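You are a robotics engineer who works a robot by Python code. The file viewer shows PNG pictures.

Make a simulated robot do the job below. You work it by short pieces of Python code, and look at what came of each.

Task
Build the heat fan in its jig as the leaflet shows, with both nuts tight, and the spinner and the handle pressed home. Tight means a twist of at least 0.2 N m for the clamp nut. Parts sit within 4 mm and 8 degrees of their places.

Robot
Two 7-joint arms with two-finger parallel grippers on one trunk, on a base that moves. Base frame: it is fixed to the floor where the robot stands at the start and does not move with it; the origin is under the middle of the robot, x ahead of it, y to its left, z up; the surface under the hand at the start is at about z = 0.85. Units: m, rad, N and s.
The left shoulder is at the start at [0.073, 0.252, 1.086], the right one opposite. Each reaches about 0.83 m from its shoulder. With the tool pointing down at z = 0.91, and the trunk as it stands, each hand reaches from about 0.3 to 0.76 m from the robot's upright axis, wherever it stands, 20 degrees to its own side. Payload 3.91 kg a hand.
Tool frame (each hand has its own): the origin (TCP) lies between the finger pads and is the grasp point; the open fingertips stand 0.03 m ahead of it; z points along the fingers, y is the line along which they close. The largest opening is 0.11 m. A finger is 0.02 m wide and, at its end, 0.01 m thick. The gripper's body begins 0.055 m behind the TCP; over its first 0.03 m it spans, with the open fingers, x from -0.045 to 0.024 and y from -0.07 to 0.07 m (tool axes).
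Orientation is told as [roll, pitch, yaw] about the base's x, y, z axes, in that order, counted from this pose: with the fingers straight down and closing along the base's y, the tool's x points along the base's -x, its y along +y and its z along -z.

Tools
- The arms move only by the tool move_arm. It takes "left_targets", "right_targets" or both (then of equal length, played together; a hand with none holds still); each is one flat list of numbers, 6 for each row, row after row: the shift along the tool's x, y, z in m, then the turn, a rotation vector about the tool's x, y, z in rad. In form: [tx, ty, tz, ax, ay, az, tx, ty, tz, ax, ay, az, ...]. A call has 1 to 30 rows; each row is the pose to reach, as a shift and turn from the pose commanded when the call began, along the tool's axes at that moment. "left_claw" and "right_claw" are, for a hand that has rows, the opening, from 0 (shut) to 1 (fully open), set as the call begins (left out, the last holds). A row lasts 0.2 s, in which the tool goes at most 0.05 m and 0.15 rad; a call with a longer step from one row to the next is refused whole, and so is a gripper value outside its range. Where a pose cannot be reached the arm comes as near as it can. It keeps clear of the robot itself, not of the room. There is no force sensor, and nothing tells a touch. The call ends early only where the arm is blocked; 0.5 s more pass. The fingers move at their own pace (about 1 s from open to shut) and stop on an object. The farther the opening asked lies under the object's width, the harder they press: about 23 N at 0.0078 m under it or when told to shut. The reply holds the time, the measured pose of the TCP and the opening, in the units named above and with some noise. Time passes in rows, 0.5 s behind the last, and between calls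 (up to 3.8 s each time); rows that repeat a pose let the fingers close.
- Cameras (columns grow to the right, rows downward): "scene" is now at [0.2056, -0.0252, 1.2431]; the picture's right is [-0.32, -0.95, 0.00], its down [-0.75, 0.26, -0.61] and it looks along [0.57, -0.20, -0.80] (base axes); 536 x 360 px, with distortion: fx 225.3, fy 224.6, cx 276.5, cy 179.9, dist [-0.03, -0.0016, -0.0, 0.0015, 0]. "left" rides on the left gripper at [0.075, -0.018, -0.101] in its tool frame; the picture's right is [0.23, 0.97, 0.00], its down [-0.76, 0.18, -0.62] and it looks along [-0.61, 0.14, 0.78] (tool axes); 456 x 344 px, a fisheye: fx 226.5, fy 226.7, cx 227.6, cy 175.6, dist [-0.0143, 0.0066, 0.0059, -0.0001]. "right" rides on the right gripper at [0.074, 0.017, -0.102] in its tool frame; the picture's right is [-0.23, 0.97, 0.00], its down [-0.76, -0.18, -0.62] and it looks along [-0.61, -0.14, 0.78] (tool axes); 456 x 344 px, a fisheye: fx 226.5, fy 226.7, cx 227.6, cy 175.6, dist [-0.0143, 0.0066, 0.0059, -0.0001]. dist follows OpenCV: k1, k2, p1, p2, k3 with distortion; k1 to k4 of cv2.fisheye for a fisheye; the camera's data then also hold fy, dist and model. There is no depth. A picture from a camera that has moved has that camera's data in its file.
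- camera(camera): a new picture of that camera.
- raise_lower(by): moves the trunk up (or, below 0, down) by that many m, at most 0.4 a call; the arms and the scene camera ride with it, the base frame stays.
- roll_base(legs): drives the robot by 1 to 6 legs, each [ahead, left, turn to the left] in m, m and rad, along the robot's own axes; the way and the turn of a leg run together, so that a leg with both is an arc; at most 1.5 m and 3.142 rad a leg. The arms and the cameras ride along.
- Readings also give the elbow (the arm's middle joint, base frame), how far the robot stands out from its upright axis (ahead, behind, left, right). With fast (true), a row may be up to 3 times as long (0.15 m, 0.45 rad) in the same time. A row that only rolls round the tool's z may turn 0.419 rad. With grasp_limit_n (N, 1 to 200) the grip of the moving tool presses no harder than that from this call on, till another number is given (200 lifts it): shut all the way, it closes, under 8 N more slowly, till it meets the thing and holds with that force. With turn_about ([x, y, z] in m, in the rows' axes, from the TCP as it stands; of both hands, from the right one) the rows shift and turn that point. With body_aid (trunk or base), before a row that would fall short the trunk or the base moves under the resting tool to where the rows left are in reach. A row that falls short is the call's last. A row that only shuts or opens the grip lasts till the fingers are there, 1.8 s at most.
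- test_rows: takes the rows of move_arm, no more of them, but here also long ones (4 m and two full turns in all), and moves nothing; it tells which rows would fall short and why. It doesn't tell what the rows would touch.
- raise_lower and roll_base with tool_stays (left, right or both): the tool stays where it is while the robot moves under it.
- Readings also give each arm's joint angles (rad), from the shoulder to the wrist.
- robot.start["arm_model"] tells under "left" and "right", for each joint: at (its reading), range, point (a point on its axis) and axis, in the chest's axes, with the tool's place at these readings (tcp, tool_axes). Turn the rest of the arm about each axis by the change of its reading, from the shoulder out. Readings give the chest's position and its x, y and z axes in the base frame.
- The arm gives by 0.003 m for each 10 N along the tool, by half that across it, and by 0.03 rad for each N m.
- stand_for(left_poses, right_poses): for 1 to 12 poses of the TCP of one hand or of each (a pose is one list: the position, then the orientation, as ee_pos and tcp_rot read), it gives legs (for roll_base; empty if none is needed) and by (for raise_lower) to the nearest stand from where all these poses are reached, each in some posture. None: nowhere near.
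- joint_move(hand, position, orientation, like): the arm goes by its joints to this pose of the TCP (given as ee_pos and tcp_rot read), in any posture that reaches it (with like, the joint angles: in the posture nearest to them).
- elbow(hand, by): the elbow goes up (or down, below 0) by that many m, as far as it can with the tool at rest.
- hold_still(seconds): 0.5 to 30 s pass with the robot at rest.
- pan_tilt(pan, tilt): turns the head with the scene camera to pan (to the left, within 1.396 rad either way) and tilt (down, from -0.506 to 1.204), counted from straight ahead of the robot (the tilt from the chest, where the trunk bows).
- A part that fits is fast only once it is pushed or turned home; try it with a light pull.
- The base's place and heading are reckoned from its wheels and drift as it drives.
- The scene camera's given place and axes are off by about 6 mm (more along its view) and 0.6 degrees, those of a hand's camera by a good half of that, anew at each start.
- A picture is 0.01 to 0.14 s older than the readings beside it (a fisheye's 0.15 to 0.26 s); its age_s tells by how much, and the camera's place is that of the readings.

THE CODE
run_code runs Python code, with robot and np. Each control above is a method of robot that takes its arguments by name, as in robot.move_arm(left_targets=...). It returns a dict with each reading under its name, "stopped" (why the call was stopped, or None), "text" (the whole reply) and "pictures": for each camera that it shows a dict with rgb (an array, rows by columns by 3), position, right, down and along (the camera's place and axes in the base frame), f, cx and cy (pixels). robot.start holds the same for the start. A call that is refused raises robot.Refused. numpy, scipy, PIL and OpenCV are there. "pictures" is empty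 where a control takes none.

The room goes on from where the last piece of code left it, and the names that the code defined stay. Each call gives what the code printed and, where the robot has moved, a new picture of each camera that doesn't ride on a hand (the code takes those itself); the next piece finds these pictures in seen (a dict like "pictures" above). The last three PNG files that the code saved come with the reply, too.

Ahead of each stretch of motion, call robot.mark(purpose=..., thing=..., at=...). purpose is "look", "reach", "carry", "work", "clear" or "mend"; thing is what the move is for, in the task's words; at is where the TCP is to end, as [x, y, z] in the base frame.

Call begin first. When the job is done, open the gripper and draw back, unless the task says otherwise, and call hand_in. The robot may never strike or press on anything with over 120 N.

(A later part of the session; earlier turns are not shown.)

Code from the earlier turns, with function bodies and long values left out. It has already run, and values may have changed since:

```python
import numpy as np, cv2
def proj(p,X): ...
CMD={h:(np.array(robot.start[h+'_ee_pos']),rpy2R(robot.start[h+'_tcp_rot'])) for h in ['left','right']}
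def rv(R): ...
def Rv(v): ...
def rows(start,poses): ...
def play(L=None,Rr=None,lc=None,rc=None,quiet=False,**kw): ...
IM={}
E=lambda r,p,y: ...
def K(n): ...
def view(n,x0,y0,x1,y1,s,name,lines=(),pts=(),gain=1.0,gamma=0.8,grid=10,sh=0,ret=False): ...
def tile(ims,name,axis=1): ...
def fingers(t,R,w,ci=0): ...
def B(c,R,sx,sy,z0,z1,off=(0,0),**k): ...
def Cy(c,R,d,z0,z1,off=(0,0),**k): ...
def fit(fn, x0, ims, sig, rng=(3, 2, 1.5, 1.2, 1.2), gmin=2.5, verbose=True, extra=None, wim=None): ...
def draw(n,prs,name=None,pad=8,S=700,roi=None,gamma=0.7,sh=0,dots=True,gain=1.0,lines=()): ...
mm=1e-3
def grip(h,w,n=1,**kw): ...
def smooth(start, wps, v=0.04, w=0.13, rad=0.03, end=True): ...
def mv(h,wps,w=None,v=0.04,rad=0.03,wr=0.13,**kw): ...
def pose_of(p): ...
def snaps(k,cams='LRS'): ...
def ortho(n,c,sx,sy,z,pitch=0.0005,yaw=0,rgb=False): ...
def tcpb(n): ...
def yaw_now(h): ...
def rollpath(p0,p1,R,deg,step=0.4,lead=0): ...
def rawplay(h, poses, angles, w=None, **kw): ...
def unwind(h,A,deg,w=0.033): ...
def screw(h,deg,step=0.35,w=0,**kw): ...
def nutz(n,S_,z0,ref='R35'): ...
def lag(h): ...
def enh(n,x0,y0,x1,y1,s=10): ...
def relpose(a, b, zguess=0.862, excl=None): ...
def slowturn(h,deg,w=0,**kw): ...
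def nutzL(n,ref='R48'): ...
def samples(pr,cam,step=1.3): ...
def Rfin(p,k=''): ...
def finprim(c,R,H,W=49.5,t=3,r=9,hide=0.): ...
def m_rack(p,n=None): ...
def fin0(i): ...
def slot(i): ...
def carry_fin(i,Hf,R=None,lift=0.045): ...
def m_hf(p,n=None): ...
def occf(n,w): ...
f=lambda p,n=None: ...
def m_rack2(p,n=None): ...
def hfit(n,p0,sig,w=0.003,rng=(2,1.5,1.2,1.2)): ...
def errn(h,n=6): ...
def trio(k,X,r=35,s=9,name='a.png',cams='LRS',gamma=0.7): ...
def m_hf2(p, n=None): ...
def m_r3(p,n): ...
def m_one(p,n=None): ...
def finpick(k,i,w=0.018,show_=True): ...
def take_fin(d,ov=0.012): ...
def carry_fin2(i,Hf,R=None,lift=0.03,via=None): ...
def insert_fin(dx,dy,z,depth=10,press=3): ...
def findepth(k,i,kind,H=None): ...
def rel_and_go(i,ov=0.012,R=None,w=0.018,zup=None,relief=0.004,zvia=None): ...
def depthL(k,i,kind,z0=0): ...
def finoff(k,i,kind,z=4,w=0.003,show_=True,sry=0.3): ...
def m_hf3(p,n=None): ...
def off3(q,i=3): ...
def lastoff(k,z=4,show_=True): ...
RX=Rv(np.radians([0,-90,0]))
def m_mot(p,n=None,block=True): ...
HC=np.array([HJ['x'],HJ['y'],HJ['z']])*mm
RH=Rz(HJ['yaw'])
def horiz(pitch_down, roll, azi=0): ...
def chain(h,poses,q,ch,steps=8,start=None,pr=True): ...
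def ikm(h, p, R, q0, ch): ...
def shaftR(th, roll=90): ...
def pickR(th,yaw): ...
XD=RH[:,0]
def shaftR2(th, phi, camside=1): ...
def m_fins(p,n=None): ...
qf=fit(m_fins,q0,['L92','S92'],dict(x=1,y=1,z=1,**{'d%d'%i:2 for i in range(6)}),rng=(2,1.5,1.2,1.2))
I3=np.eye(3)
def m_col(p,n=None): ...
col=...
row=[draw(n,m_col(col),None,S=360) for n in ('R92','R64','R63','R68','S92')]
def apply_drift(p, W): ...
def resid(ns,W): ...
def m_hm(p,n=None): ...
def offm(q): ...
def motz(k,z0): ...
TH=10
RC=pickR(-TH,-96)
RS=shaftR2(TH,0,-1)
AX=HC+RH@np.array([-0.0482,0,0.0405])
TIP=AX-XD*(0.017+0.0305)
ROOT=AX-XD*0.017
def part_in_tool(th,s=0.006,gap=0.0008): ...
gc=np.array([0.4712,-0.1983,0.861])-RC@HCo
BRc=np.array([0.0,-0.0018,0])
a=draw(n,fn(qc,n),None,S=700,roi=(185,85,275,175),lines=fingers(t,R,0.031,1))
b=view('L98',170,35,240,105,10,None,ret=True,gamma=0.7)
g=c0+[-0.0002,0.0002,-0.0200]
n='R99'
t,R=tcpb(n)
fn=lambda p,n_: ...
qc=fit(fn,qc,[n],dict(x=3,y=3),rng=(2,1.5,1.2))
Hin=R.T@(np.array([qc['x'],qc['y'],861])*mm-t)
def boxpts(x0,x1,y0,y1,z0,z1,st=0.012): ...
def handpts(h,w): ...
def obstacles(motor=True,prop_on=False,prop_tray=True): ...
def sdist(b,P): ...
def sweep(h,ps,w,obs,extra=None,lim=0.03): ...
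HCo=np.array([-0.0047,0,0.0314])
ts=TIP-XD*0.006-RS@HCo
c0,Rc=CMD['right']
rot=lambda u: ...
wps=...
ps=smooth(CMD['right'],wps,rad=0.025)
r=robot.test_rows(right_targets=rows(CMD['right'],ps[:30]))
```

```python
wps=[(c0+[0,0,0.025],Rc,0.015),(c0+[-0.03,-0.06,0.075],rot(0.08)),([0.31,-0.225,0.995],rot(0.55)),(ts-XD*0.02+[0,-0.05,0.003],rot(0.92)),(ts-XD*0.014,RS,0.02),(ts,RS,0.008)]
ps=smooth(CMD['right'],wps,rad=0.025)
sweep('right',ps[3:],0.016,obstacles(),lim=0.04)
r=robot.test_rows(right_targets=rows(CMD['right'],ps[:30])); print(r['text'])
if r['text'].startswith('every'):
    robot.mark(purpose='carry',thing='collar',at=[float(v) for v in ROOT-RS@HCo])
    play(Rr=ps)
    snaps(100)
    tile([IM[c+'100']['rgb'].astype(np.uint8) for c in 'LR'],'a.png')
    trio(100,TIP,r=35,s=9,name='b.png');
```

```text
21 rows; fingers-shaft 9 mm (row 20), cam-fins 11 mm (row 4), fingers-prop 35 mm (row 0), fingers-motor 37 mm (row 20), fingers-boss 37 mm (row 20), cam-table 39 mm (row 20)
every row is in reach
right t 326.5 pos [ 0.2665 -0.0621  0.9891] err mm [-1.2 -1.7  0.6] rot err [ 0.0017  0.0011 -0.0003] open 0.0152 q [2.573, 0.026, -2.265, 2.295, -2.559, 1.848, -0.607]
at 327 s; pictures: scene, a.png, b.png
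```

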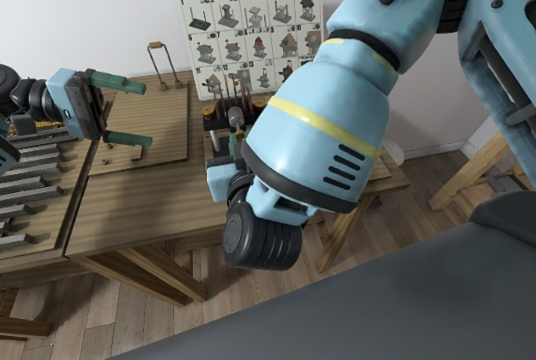

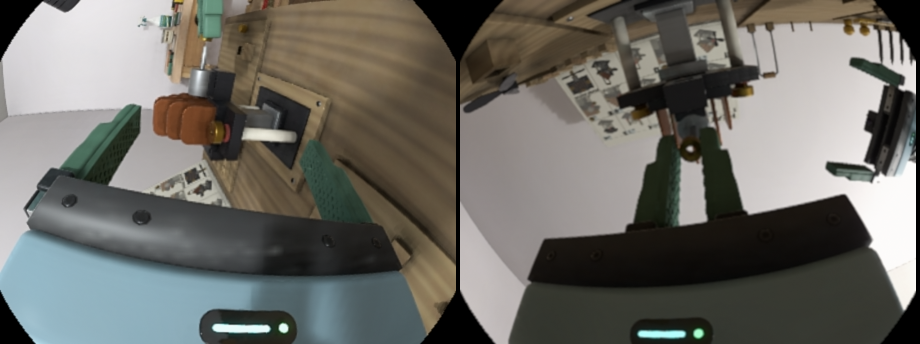

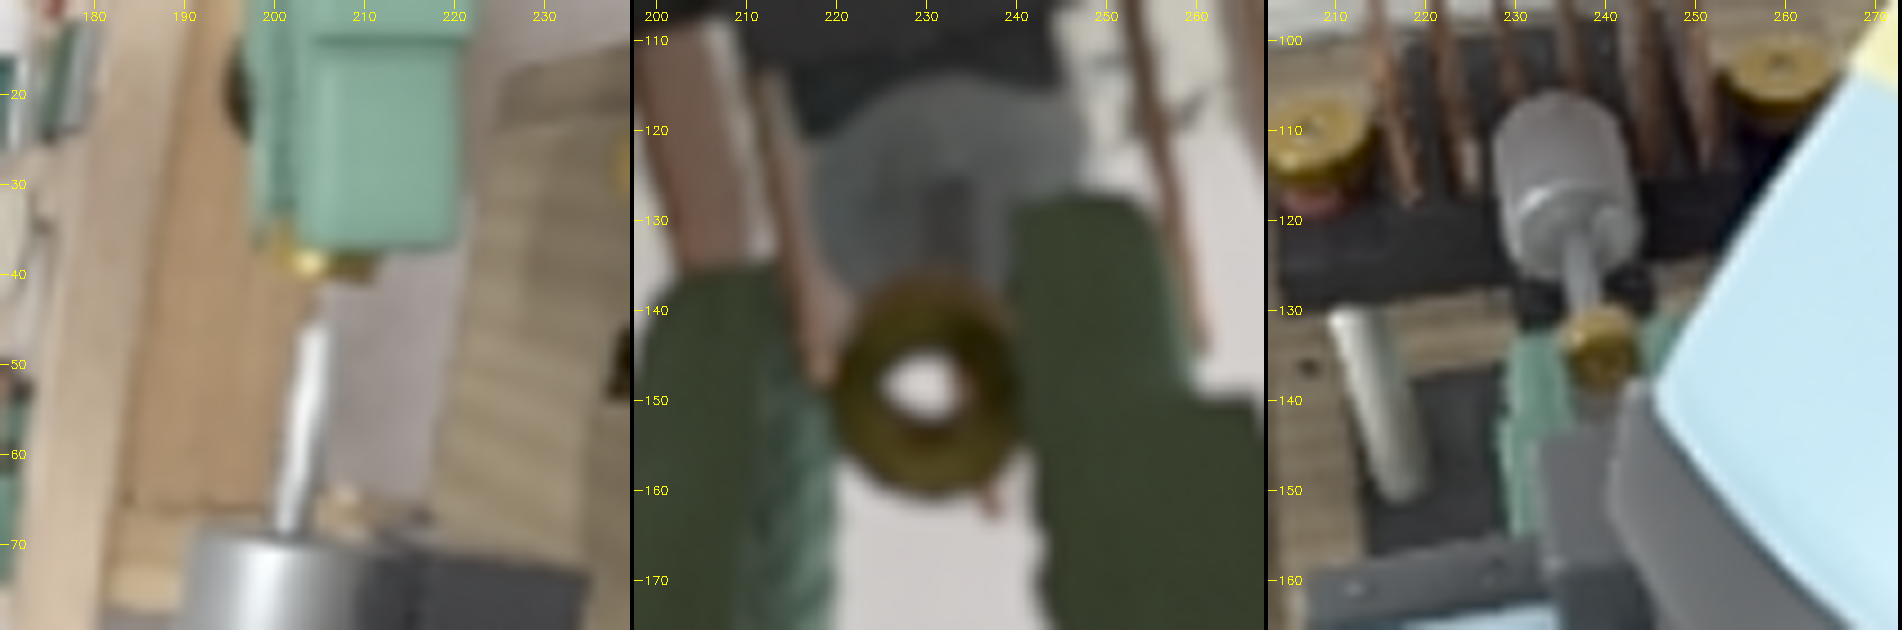

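```python
def m_asm(p,n=None):
    hc,hR=pose_of(p); c=hc+hR@np.array([-p['mox'],p['moy'],p['moz']])*mm; R=hR@Rv(np.radians([0,p['mry'],p['mrz']])); Ra=R@RX
    o=[Cy(c,Ra,p['D']*mm,-p['Lm']/2*mm,p['Lm']/2*mm),Cy(c,Ra,p['ds']*mm,p['Lm']/2*mm,(p['Lm']/2+p['Ls'])*mm,w=p.get('wsh',1)),
       B(c,R,p['fl']*mm,p['fw']*mm,-p['fh']*mm,-p['fh0']*mm)]
    return o+m_fins(p),c+Ra@np.array([0,0,(p['Lm']/2+p['Ls'])*mm]),R
def m_part(p,n=None):
    o,tip,R=m_asm(p)
    c=tip+R@np.array([-p['u'],p['v'],p['w']])*mm; Ra=R@Rv(np.radians([0,p['pry'],p['prz']]))@RX
    pa=[Cy(c,Ra,p['pD']*mm,0,p['ph']*mm,w=2)]
    if p.get('pd'): pa.append(Cy(c,Ra,p['pd']*mm,(p['ph']+0.01)*mm,(p['ph']+0.02)*mm,w=2))
    return pa+o
def fingocc(k,w):
    t,R=tcpb('R%d'%k); return [B(t,R,0.0205,0.0115,0,0.0302,off=(0,s*(w/2+0.0062)),occ=True) for s in (1,-1)]+[B(t,R,0.024,0.018,-0.06,0.002,off=(0,s*(w/2+0.0095)),occ=True) for s in (1,-1)]
A0=dict(qf); A0.update({'d%d'%i:0.8 for i in range(6)}); A0.update(mox=48.2,moy=0,moz=40.3,mry=0,mrz=0,D=28,Lm=34,ds=5,Ls=30.5,fl=34,fw=22,fh=16,fh0=10)
# motor's place on the head, from the pictures with no hand in the way
A1=fit(lambda p,n:m_asm(p)[0],A0,['L98','L99','S98','S99'],dict(x=1,y=1,z=1,mox=0.5,moy=0.3,moz=1,mry=0.5,mrz=0.5,Ls=0.5),rng=(2,1.5,1.2,1.2))
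row=[draw('L98',m_asm(A1)[0],None,S=700,roi=(180,38,230,100)),draw('S98',m_asm(A1)[0],None,S=700,roi=(218,98,258,140))]
tile(row,'a.png')
```

```text
Traceback (most recent call last):
  File "code214", line 16, in <module>
    A1=fit(lambda p,n:m_asm(p)[0],A0,['L98','L99','S98','S99'],dict(x=1,y=1,z=1,mox=0.5,moy=0.3,moz=1,mry=0.5,mrz=0.5,Ls=0.5),rng=(2,1.5,1.2,1.2))
  File "code20", line 69, in fit
    cams={n:K(n) for n in ims}
            ~^^^
  File "code13", line 6, in K
    def K(n): return cor(IM[n])
                         ~~^^^
KeyError: 'L99'
at 327 s; pictures: none, as the robot has not moved
```

```python
A1=fit(lambda p,n:m_asm(p)[0],A0,['L98','S98','S99'],dict(x=1,y=1,z=1,mox=0.5,moy=0.3,moz=1,mry=0.5,mrz=0.5,Ls=0.5),rng=(2,1.5,1.2,1.2))
row=[draw('L98',m_asm(A1)[0],None,S=700,roi=(180,38,230,100)),draw('S98',m_asm(A1)[0],None,S=700,roi=(218,98,258,140))]
tile(row,'a.png')
def partoff(k,P0,w,show_=True,sL=None,cams='LRS'):
    fn=lambda p,n:m_part(p)+fingocc(k,w)
    q=fit(fn,P0,['L%d'%k],sL or dict(x=2,z=2,u=3,w=2),rng=(2,1.5,1.2,1.2))
    out=[draw('L%d'%k,fn(q,0),None,S=640,roi=(182,22,228,76))]; res={'L':q}
    for c,sg,roi in (('R',dict(x=1,y=2,z=2,v=2,w=2),(200,105,262,170)),('S',dict(x=2,y=2,v=2,u=0.7),(220,105,256,145))):
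        if c not in cams: continue
        q0=dict(q); q0.update(x=A1['x'],z=A1['z'])
        q1=fit(fn,q0,[c+str(k)],sg,rng=(3,2,1.5,1.2,1.2)); res[c]=q1
        out.append(draw(c+str(k),fn(q1,0),None,S=640,roi=roi,gamma=0.55 if c=='R' else 0.7))
    if show_: tile(out,'b.png')
    return res
PC=dict(A1); PC.update(u=6,v=0,w=0,pry=0,prz=0,pD=16,ph=6,pd=5.6)
res=partoff(100,PC,0.016)
```

```text
x=400.00(0.07) y=-75.33(0.05) z=947.70(0.08) mox=47.88(0.15) moy=0.00(0.13) moz=39.46(0.18) mry=0.37(0.31) mrz=-0.35(0.28) Ls=30.46(0.30) | n 2024 med 0.29
x=400.05(0.06) z=947.72(0.07) u=7.07(0.12) w=1.98(0.34) | n 745 med 0.36
x=400.73(0.31) y=-76.00(0.07) z=947.23(0.06) v=-1.28(0.09) w=2.02(0.12) | n 763 med 0.44
x=399.20(0.26) y=-75.24(0.08) u=6.78(0.40) v=-4.03(0.39) | n 638 med 0.25
at 327 s; pictures: a.png, b.png
```

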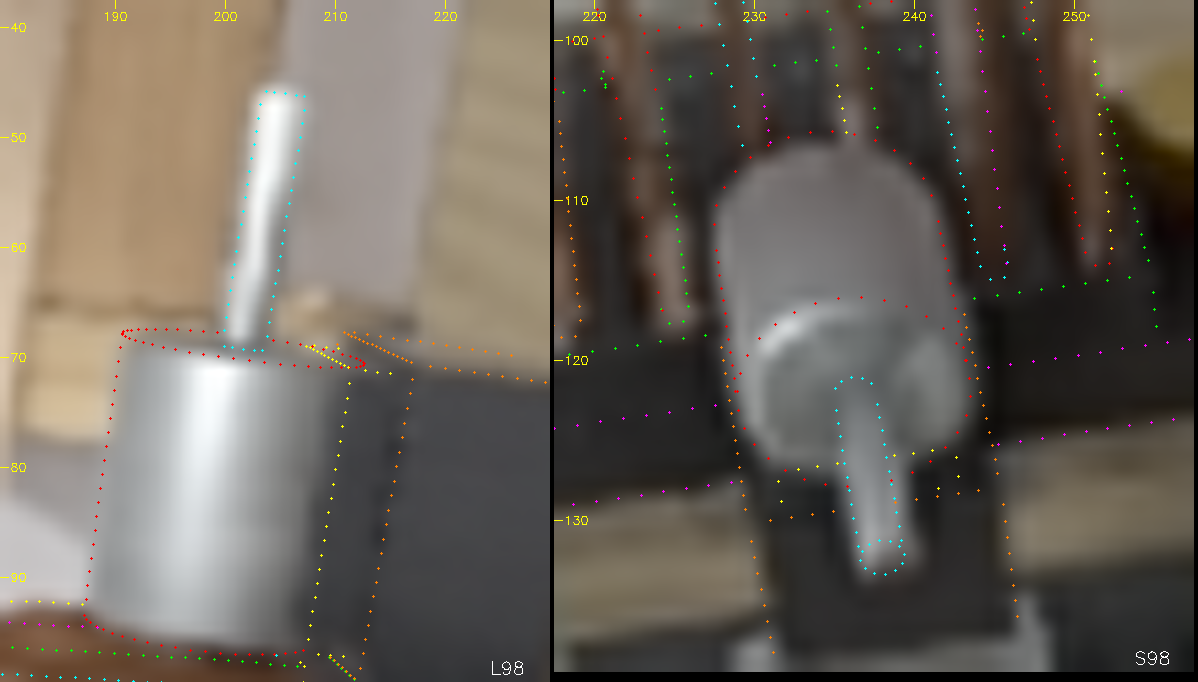

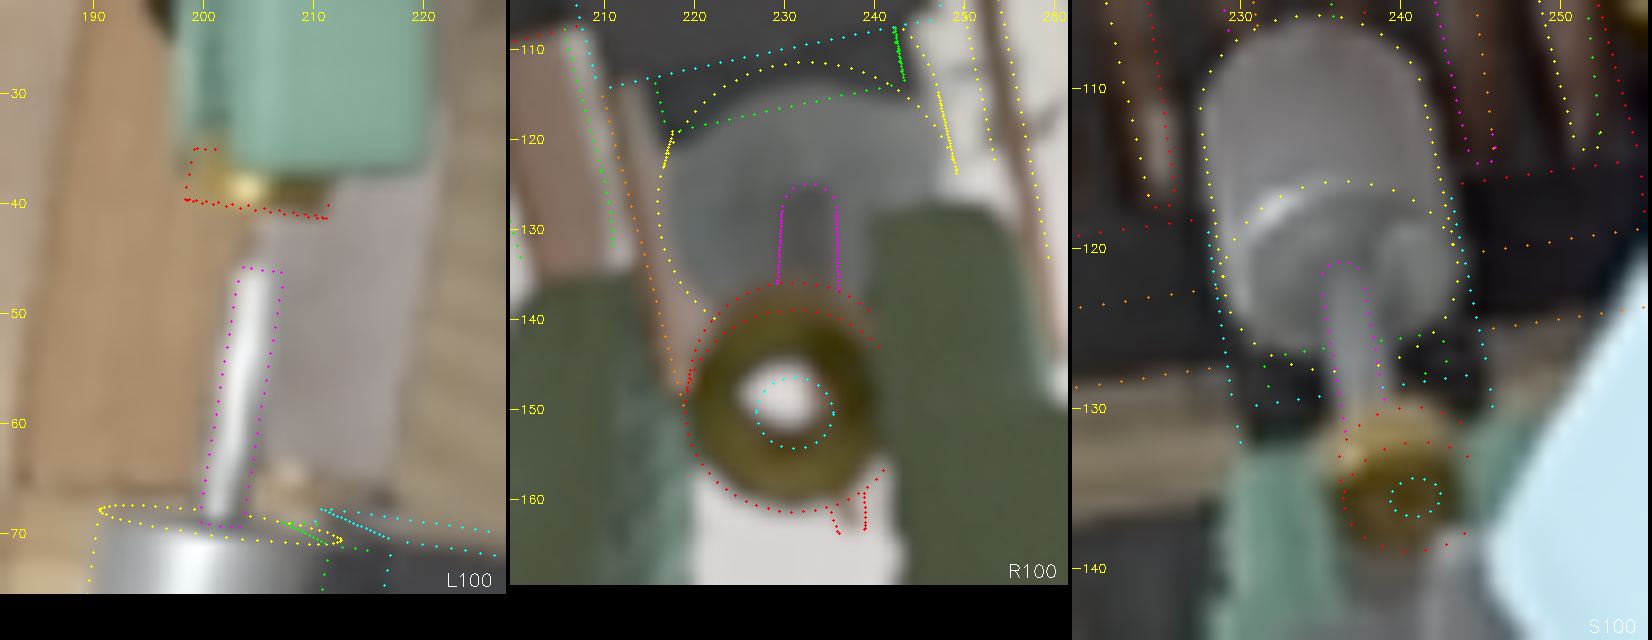

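```python
def shift(du,dv,dw,v=0.003,R=None):
    # du along the shaft toward the motor, dv to the left, dw up (mm)
    c0,Rc=CMD['right']; return mv('right',[(c0+RH@np.array([du,dv,dw])*mm,Rc if R is None else R,v)])
shift(5.0,1.45,-2.0)
snaps(101)
PC.update(u=2,v=0,w=0)
res=partoff(101,PC,0.016)
```

```text
right t 327.2 pos [ 0.2721 -0.0618  0.9874] err mm [-0.8 -2.3  0.9] rot err [0.002  0.001  0.0017] open 0.0152 q [2.567, 0.026, -2.276, 2.279, -2.571, 1.834, -0.611] 
x=400.03(0.06) z=947.90(0.07) u=2.61(0.13) w=-1.36(0.25) | n 731 med 0.38
x=401.53(0.30) y=-75.31(0.07) z=947.10(0.06) v=-0.95(0.08) w=-0.68(0.12) | n 696 med 0.35
x=399.41(0.26) y=-75.38(0.08) u=1.65(0.34) v=-1.01(0.31) | n 637 med 0.27
at 327 s; pictures: scene, b.png
```

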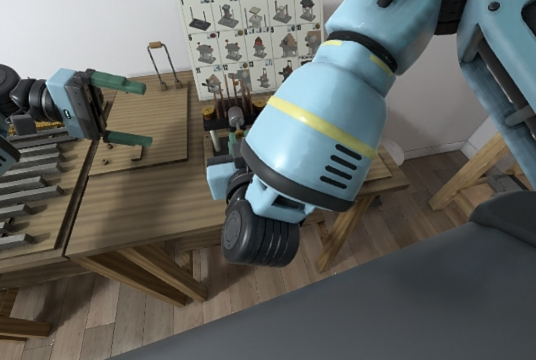

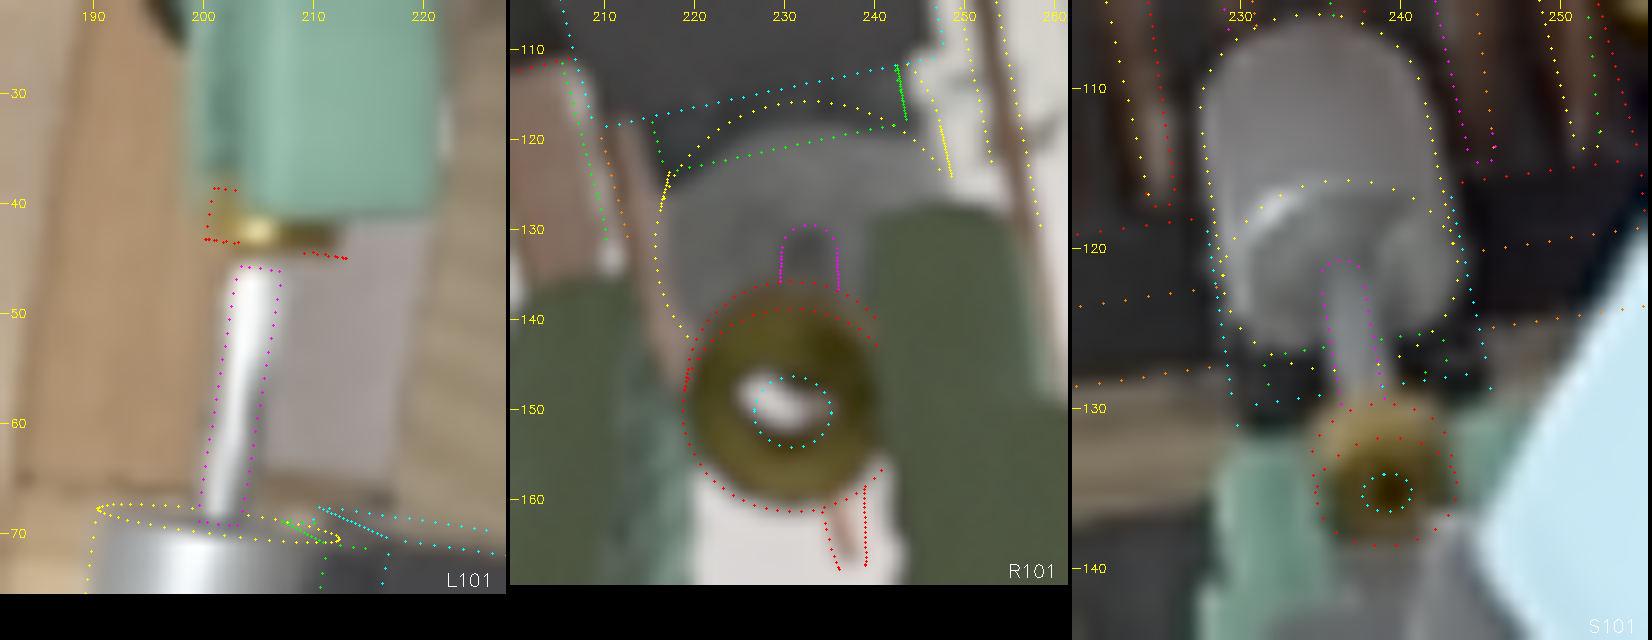

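```python
def ring(c,R,d,n=40):
    a=np.linspace(0,2*np.pi,n); return c+(np.cos(a)[:,None]*R[:,1]+np.sin(a)[:,None]*R[:,2])*d/2*mm
def holeview(n,q,roi=(218,136,244,162),s=26):
    o,tip,R=m_asm(q); c=tip+R@np.array([-q['u'],q['v'],q['w']])*mm
    L=[(ring(tip,R,5),4),(ring(c,R,q['pd']),0),(ring(c-R[:,0]*q['ph']*mm,R,q['pd']),1),(ring(c-R[:,0]*q['ph']*mm,R,q['pD']),1)]
    return view(n,*roi,s,None,ret=True,gamma=0.7,lines=L,grid=5)
q100=partoff(100,dict(PC,u=7,w=2,v=-1.3),0.016,show_=False)
tile([holeview('R100',q100['R']),holeview('R101',res['R'])],'a.png')
```

```text
x=400.05(0.06) z=947.72(0.07) u=7.06(0.13) w=3.64(0.28) | n 742 med 0.36
x=400.09(0.32) y=-75.90(0.07) z=947.18(0.06) v=0.61(0.12) w=4.68(0.15) | n 725 med 0.45
x=399.10(0.26) y=-75.22(0.07) u=7.10(0.39) v=-2.49(0.58) | n 638 med 0.24
at 327 s; pictures: a.png
```

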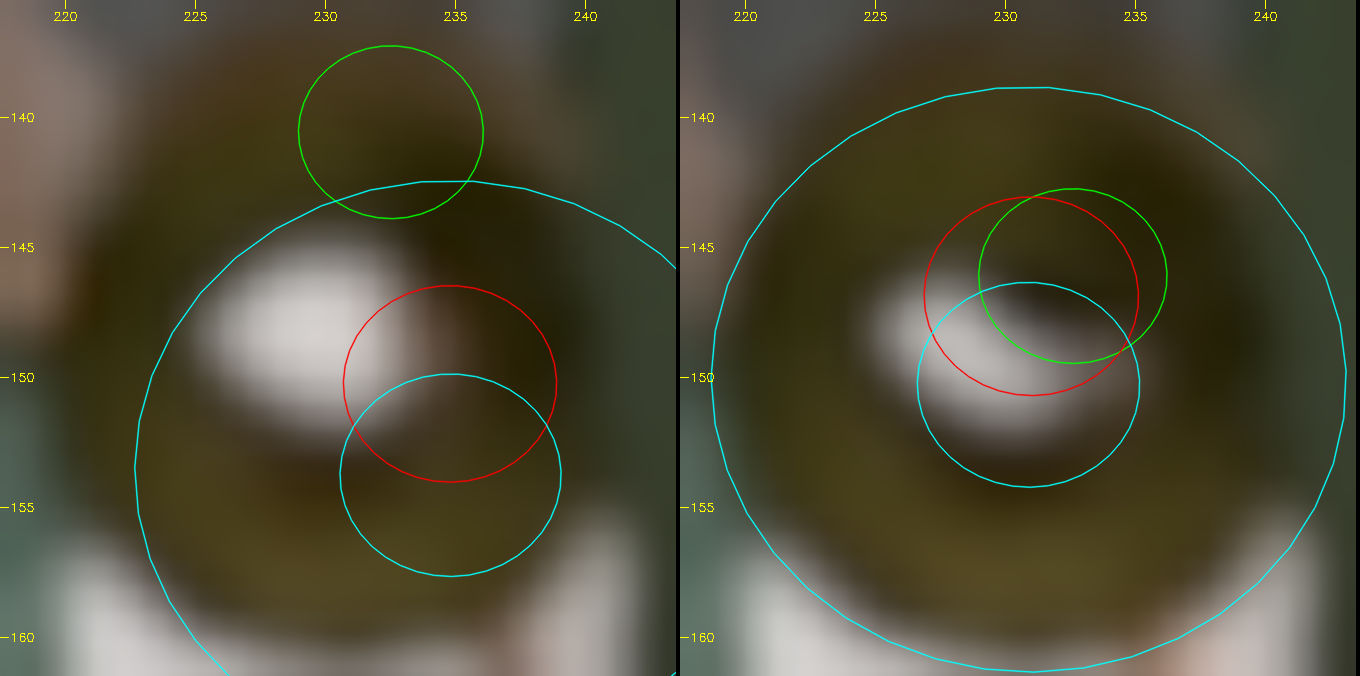

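```python
shift(1.2,1.3,0.55,v=0.002)
snaps(102)
PC.update(u=1.3,v=0,w=0,pd=6)
res=partoff(102,PC,0.016)
tile([holeview('R102',res['R']),view('R102',218,136,244,162,26,None,ret=True,gamma=0.6,grid=5)],'a.png')
```

```text
right t 327.7 pos [ 0.2747 -0.0598  0.9869] err mm [ 0.5 -1.4 -0.1] rot err [ 0.0025  0.002  -0.0014] open 0.0152 q [2.569, 0.024, -2.272, 2.272, -2.567, 1.827, -0.614] 
x=400.05(0.06) z=947.75(0.07) u=0.17(0.13) w=-1.70(0.24) | n 734 med 0.39
x=402.01(0.29) y=-74.61(0.07) z=946.64(0.05) v=-0.03(0.09) w=-0.25(0.12) | n 707 med 0.35
x=399.20(0.27) y=-75.19(0.08) u=0.36(0.40) v=4.36(0.30) | n 618 med 0.27
at 328 s; pictures: scene, b.png, a.png
```

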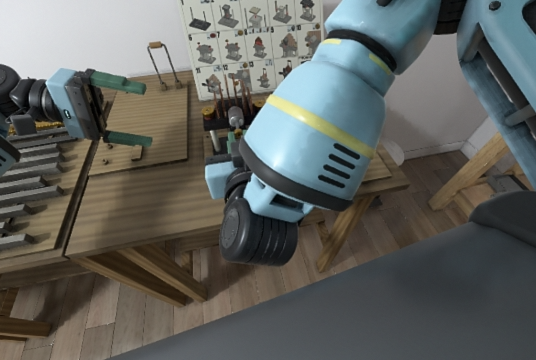

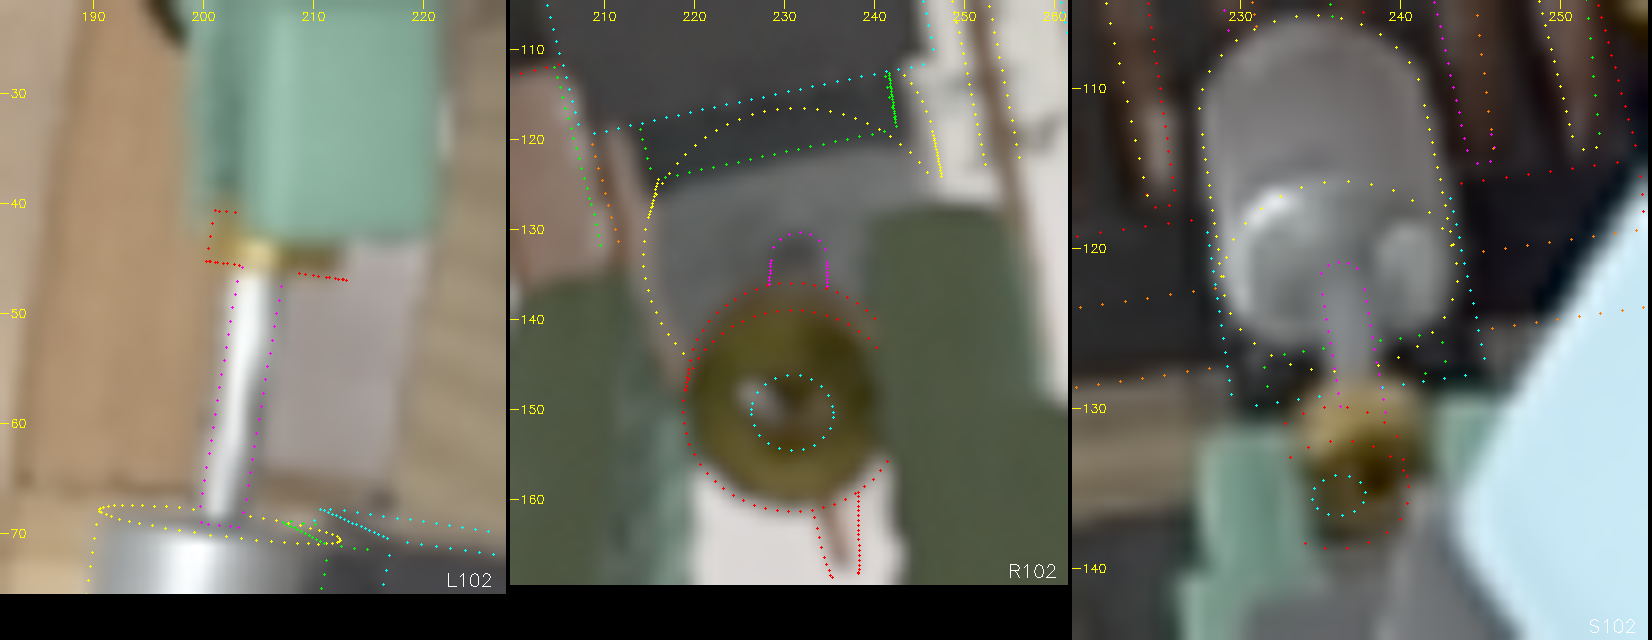

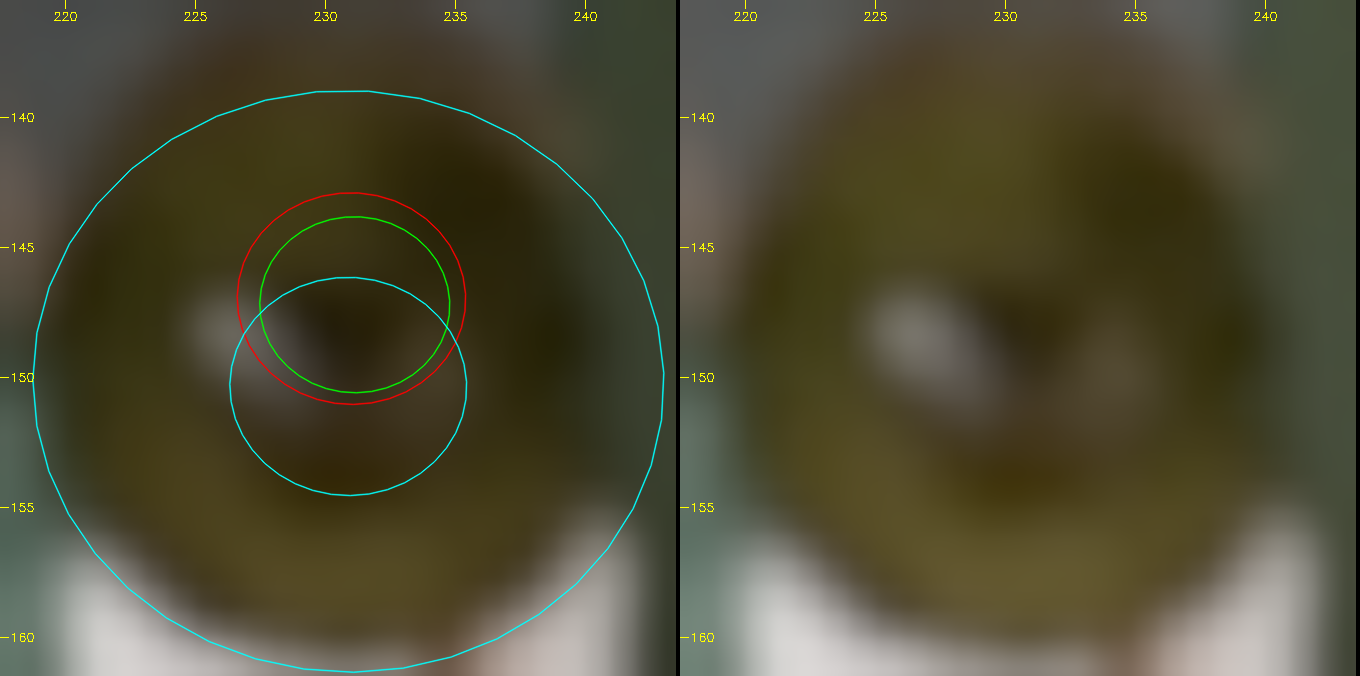

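```python
c0,Rc=CMD['right']; P=lambda u,v,w:(c0+RH@np.array([u,v,w])*mm,Rc)
play(Rr=[P(0.1,0.3,0.5),P(0.4,0.4,0.8),P(1.0,0.4,0.8),P(2,0.4,0.8),P(3,0.4,0.8),P(3.5,0.4,0.8)])
snaps(103)
PC.update(u=-2,v=0,w=0)
res=partoff(103,PC,0.016,cams='LR')
```

```text
right t 329.1 pos [ 0.2768 -0.0619  0.9874] err mm [-0.9 -3.5 -0.4] rot err [0.0025 0.002  0.0006] open 0.0152 q [2.573, 0.03, -2.276, 2.265, -2.571, 1.819, -0.62] 
x=400.03(0.06) z=947.73(0.07) u=-3.63(0.15) w=-0.61(0.23) | n 736 med 0.39
x=400.93(0.28) y=-77.11(0.06) z=946.90(0.05) v=1.29(0.08) w=1.33(0.11) | n 776 med 0.33
at 329 s; pictures: scene, b.png
```

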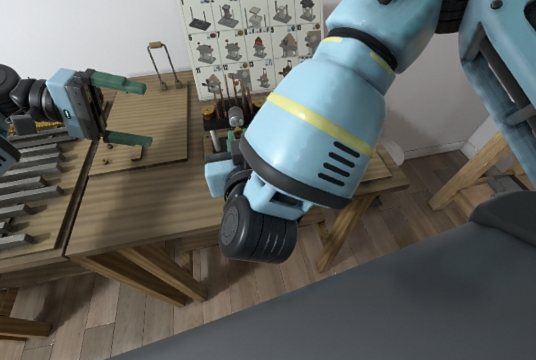

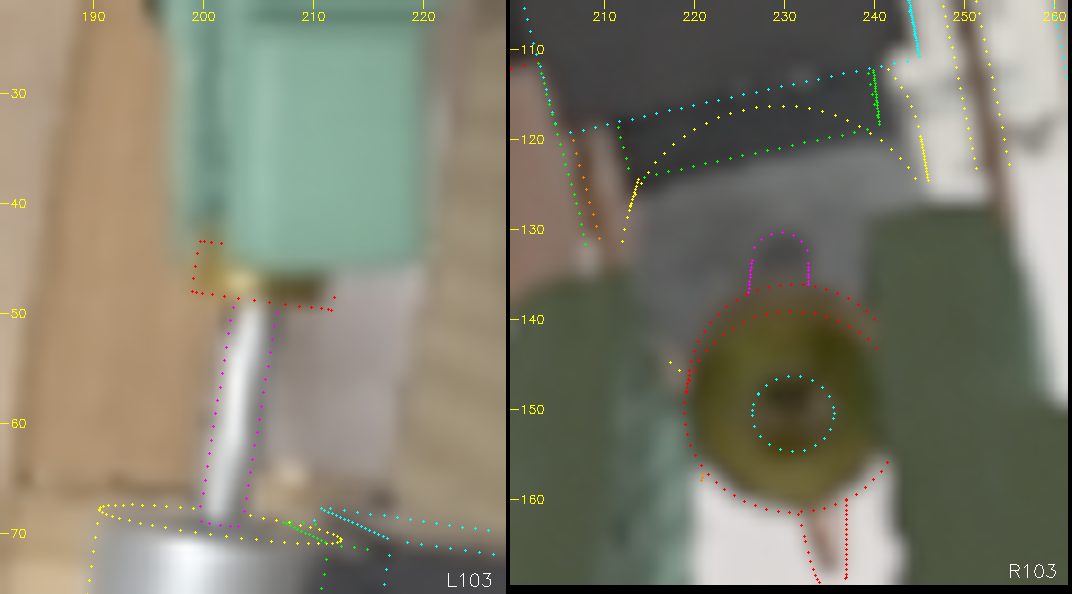

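```python
c0,Rc=CMD['right']; P=lambda u,v,w:(c0+RH@np.array([u,v,w])*mm,Rc)
mv('right',[P(6,-0.4,-0.3)+(0.006,),P(22,-0.4,-0.3)+(0.008,),P(28.5,-0.4,-0.3)+(0.003,)],rad=0.002)
snaps(104)
PC.update(u=-30,v=0,w=0)
fn=lambda p,n:m_part(p)+fingocc(104,0.016)
q=fit(fn,PC,['L104'],dict(x=2,z=2,u=3,w=2),rng=(2,1.5,1.2,1.2))
tile([draw('L104',fn(q,0),None,S=700,roi=(180,40,230,100),dots=False),view('R104',190,100,270,180,9,None,ret=True,gamma=0.6)],'a.png')
```

```text
right t 330.7 pos [ 0.3039 -0.0647  0.9881] err mm [-2.1 -2.7  0.6] rot err [ 0.0022  0.002  -0.0013] open 0.0152 q [2.578, 0.056, -2.307, 2.201, -2.608, 1.735, -0.654] 
x=400.20(0.06) z=946.55(0.07) u=-34.86(0.34) w=-0.14(0.32) | n 659 med 0.33
at 331 s; pictures: scene, a.png
```

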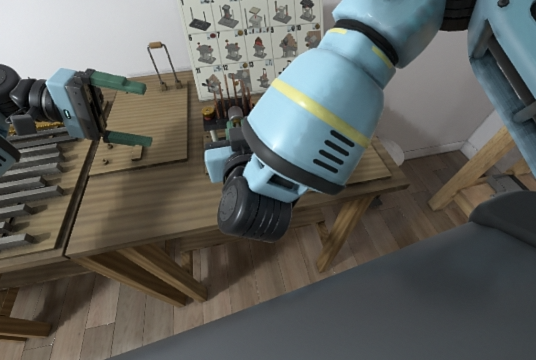

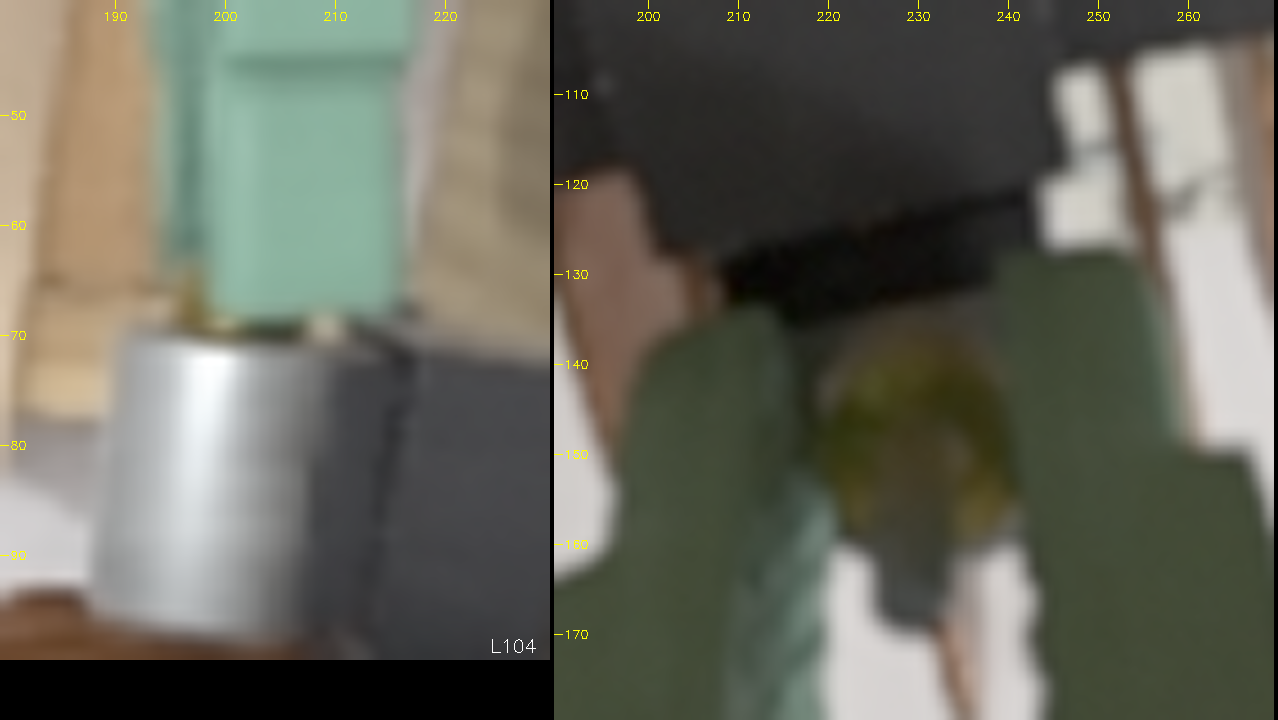

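```python
PH=np.array([0.3825,-0.316,0.8828])
a=[np.clip(ortho(n,PH[:2],0.17,0.17,0.877,pitch=0.00028,rgb=True)*1.5,0,255).astype(np.uint8) for n in ('R87','R92','R63')]
tile(a,'a.png')
row=[]
for n,r,s in (('R100',40,8),('R104',40,8),('S98',32,10)):
    uv=proj(K(n),PH)[0]; row.append(view(n,uv[0]-r,uv[1]-r,uv[0]+r,uv[1]+r,s,None,ret=True,gamma=0.5))
tile(row,'b.png')
for n in IM:
    c=K(n); d=PH-c['position']; uv=proj(c,PH)[0]
    if n[0]=='R' and np.linalg.norm(d)<0.24 and 5<uv[0]<450 and 5<uv[1]<235: print(n,np.round(d,3),np.round(uv))
```

```text
R88 [-0.161  0.005 -0.162] [ 56. 106.]
R92 [-0.04  -0.134 -0.187] [73. 53.]
at 331 s; pictures: a.png, b.png
```

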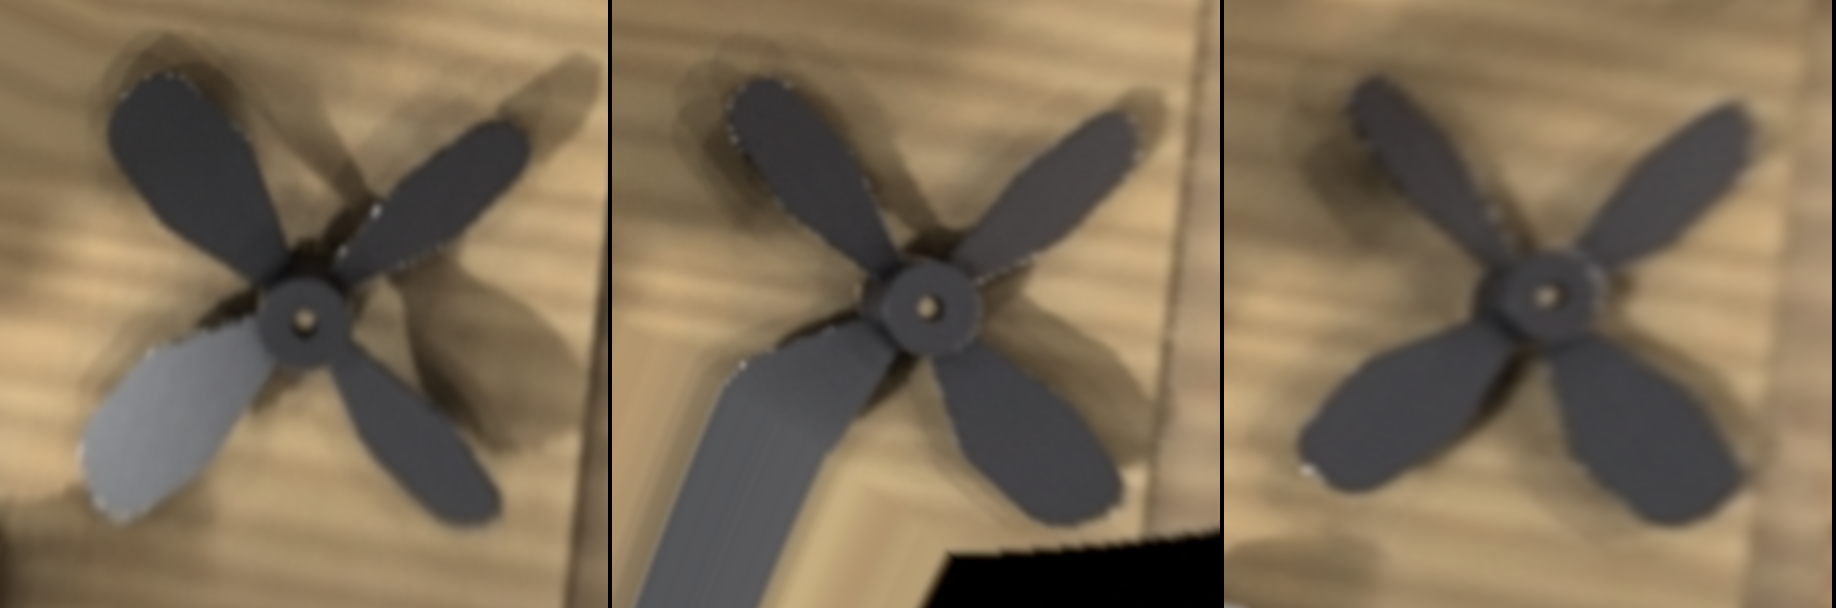

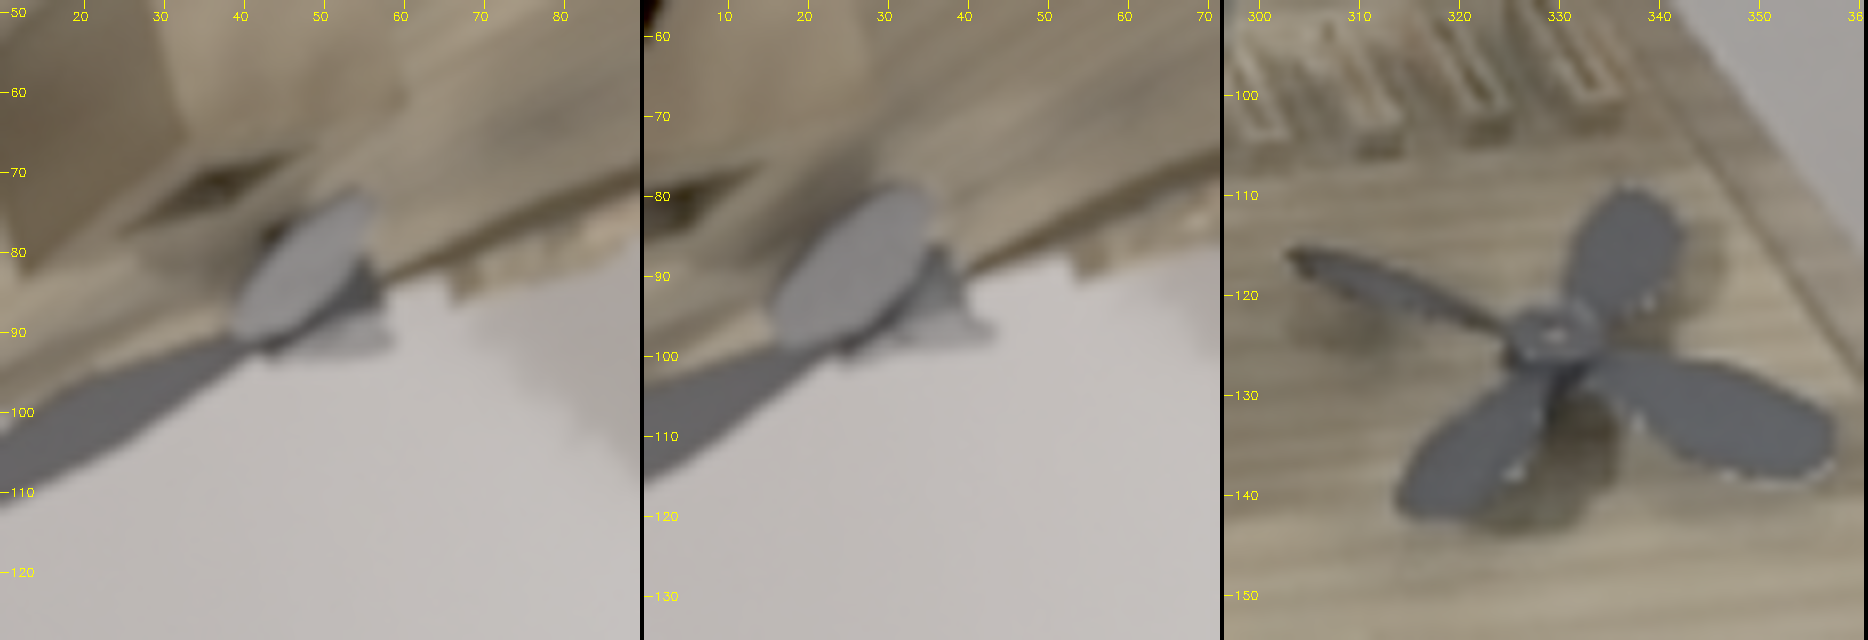

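```python
RP=pickR(-TH,-95.6); HP=np.array([0,0,0.01985])   # hub's middle in the tool frame
PM=np.array([0.3825,-0.316,0.877]); gp=PM-RP@HP
c0,Rc=CMD['right']; rot=lambda u:Rc@Rv(rv(Rc.T@RP)*u)
wps=[(c0-XD*0.042,Rc,0.02),(c0-XD*0.05+[0,-0.06,0.005],rot(0.08)),([0.31,-0.25,0.995],rot(0.55)),(gp+[-0.005,0,0.06],RP),(gp-BRc+[0,0,0.030],RP,0.015)]
ps=[(c0-XD*0.001,Rc),(c0-XD*0.0015,Rc),(c0-XD*0.0015,Rc)]; ps+=smooth(ps[-1],wps,rad=0.025)
sweep('right',ps[7:],0.062,obstacles(),lim=0.04)
r=robot.test_rows(right_targets=rows(CMD['right'],ps[:30])); print(len(ps),r['text'])
if r['text'].startswith('every'):
    robot.mark(purpose='clear',thing='collar',at=[float(v) for v in c0-XD*0.042])
    play(Rr=ps[:3],rc=0.062/0.11,quiet=True)
    robot.mark(purpose='reach',thing='propeller',at=[float(v) for v in gp])
    play(Rr=ps[3:])
    snaps(105)
    n='R105'; t,R=tcpb(n)
    a=view(n,130,40,330,230,4,None,ret=True,gamma=0.6,lines=fingers(t,R,0.065,1),grid=20)
    b=view('L105',175,35,235,105,11,None,ret=True,gamma=0.7)
    tile([a,b],'a.png')
```

```text
19 rows; fingers-prop 8 mm (row 18), fingers-shaft 26 mm (row 0), fingers-motor 34 mm (row 0), fingers-table 34 mm (row 18), fingers-boss 36 mm (row 0)
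26 every row is in reach
right t 336.4 pos [ 0.3826 -0.3191  0.9263] err mm [ 0.4 -1.5 -0.2] rot err [-0.0002  0.003   0.0011] open 0.0624 q [2.297, 0.833, -1.887, 1.389, -1.253, 1.346, -0.976]
at 336 s; pictures: scene, a.png
```

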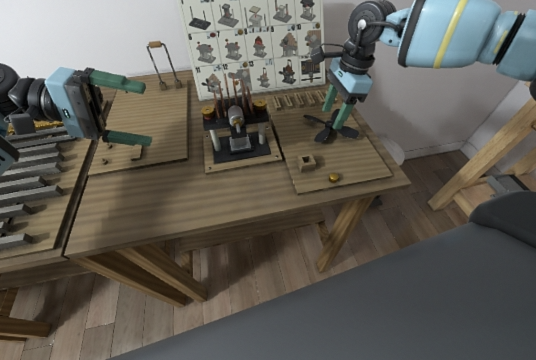

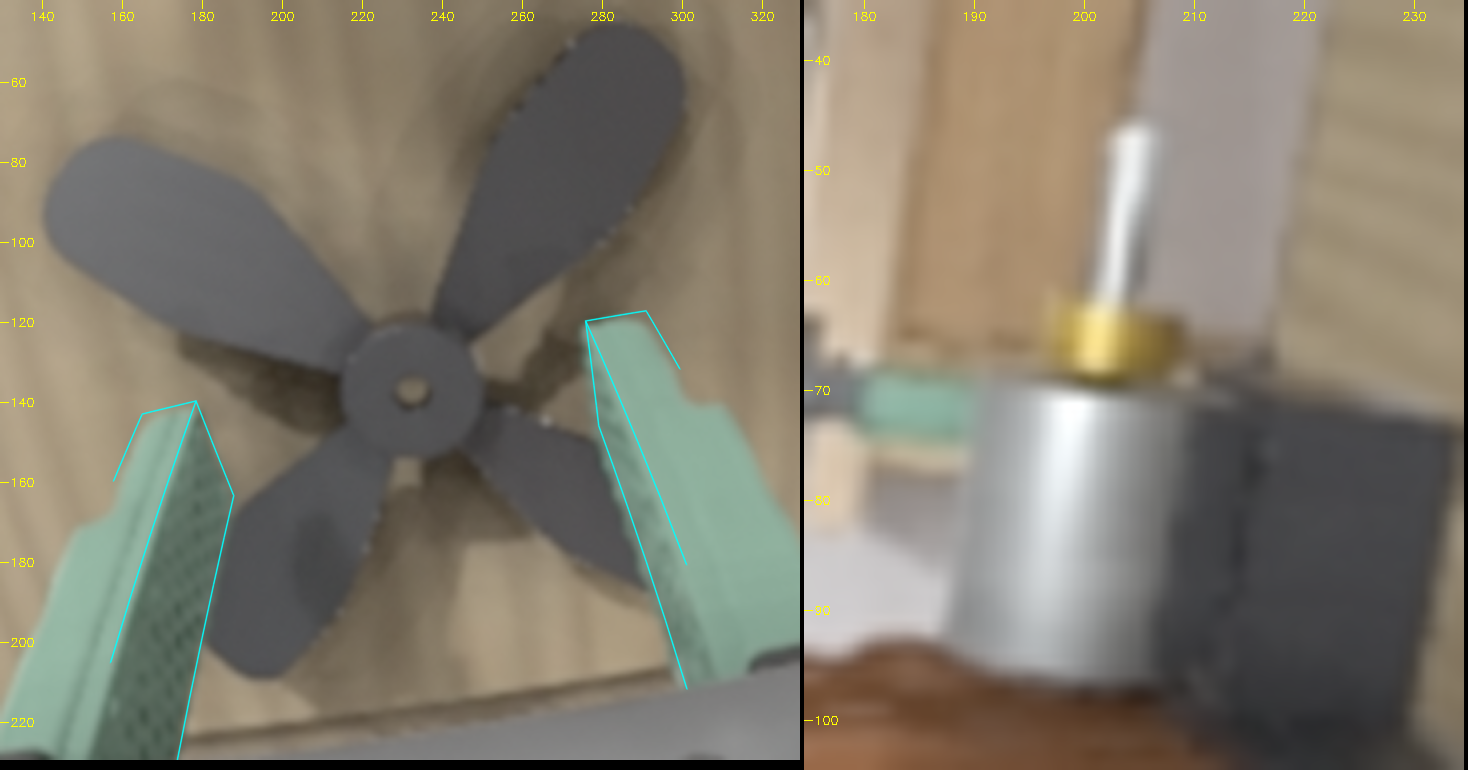

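```python
q=fit(lambda p,n:m_part(p),dict(PC,u=-29,v=0,w=0,pd=0),['L105'],dict(x=2,z=2,u=3,w=1,ph=1),rng=(2,1.5,1.2,1.2))
def m_hub(p,n=None):
    c=np.array([p['x'],p['y'],p['z']])*mm
    return [Cy(c,I3,p['D']*mm,-0.00001,0),Cy(c,I3,p['d']*mm,1e-5,2e-5)]
hub=fit(m_hub,dict(x=382.5,y=-316,z=882.8,D=26,d=6),['R105','R92','R87','R88'],dict(x=2,y=2,z=2,D=1,d=1),rng=(2,1.5,1.2,1.2))
hub1=fit(m_hub,hub,['R105'],dict(x=2,y=2),rng=(2,1.5,1.2,1.2))
t,R=tcpb('R105'); need=np.array([hub1['x'],hub1['y'],877])*mm-(t+R@HP); print('need',need*1e3,np.degrees(rv(R@RP.T)))
o=np.clip(ortho('R105',np.array([hub1['x'],hub1['y']])*mm,0.18,0.18,0.877,pitch=0.0002,yaw=-5.6,rgb=True)*1.6,0,255).astype(np.uint8).copy()
for s in (1,-1):
    cv2.line(o,(0,450-s*450),(900,450+s*450),(255,0,0),1)
    for a in (22,31.5): cv2.rectangle(o,(400,int(450-s*a*5)),(500,int(450-s*(a+10)*5)),(0,255,255),1)
tile([o,draw('L105',m_part(q),None,S=700,roi=(180,38,230,100))],'a.png')
```

```text
x=399.72(0.06) z=947.27(0.07) u=-28.75(0.16) w=-0.73(0.18) ph=7.09(0.18) | n 736 med 0.4
x=382.56(0.12) y=-315.92(0.09) z=883.44(0.16) D=25.62(0.14) d=6.50(0.24) | n 386 med 0.43
x=383.75(0.09) y=-316.58(0.10) | n 140 med 0.27
need [  1.2787  -0.4931 -30.018 ] [-0.0374  0.1729  0.0783]
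at 336 s; pictures: a.png
```

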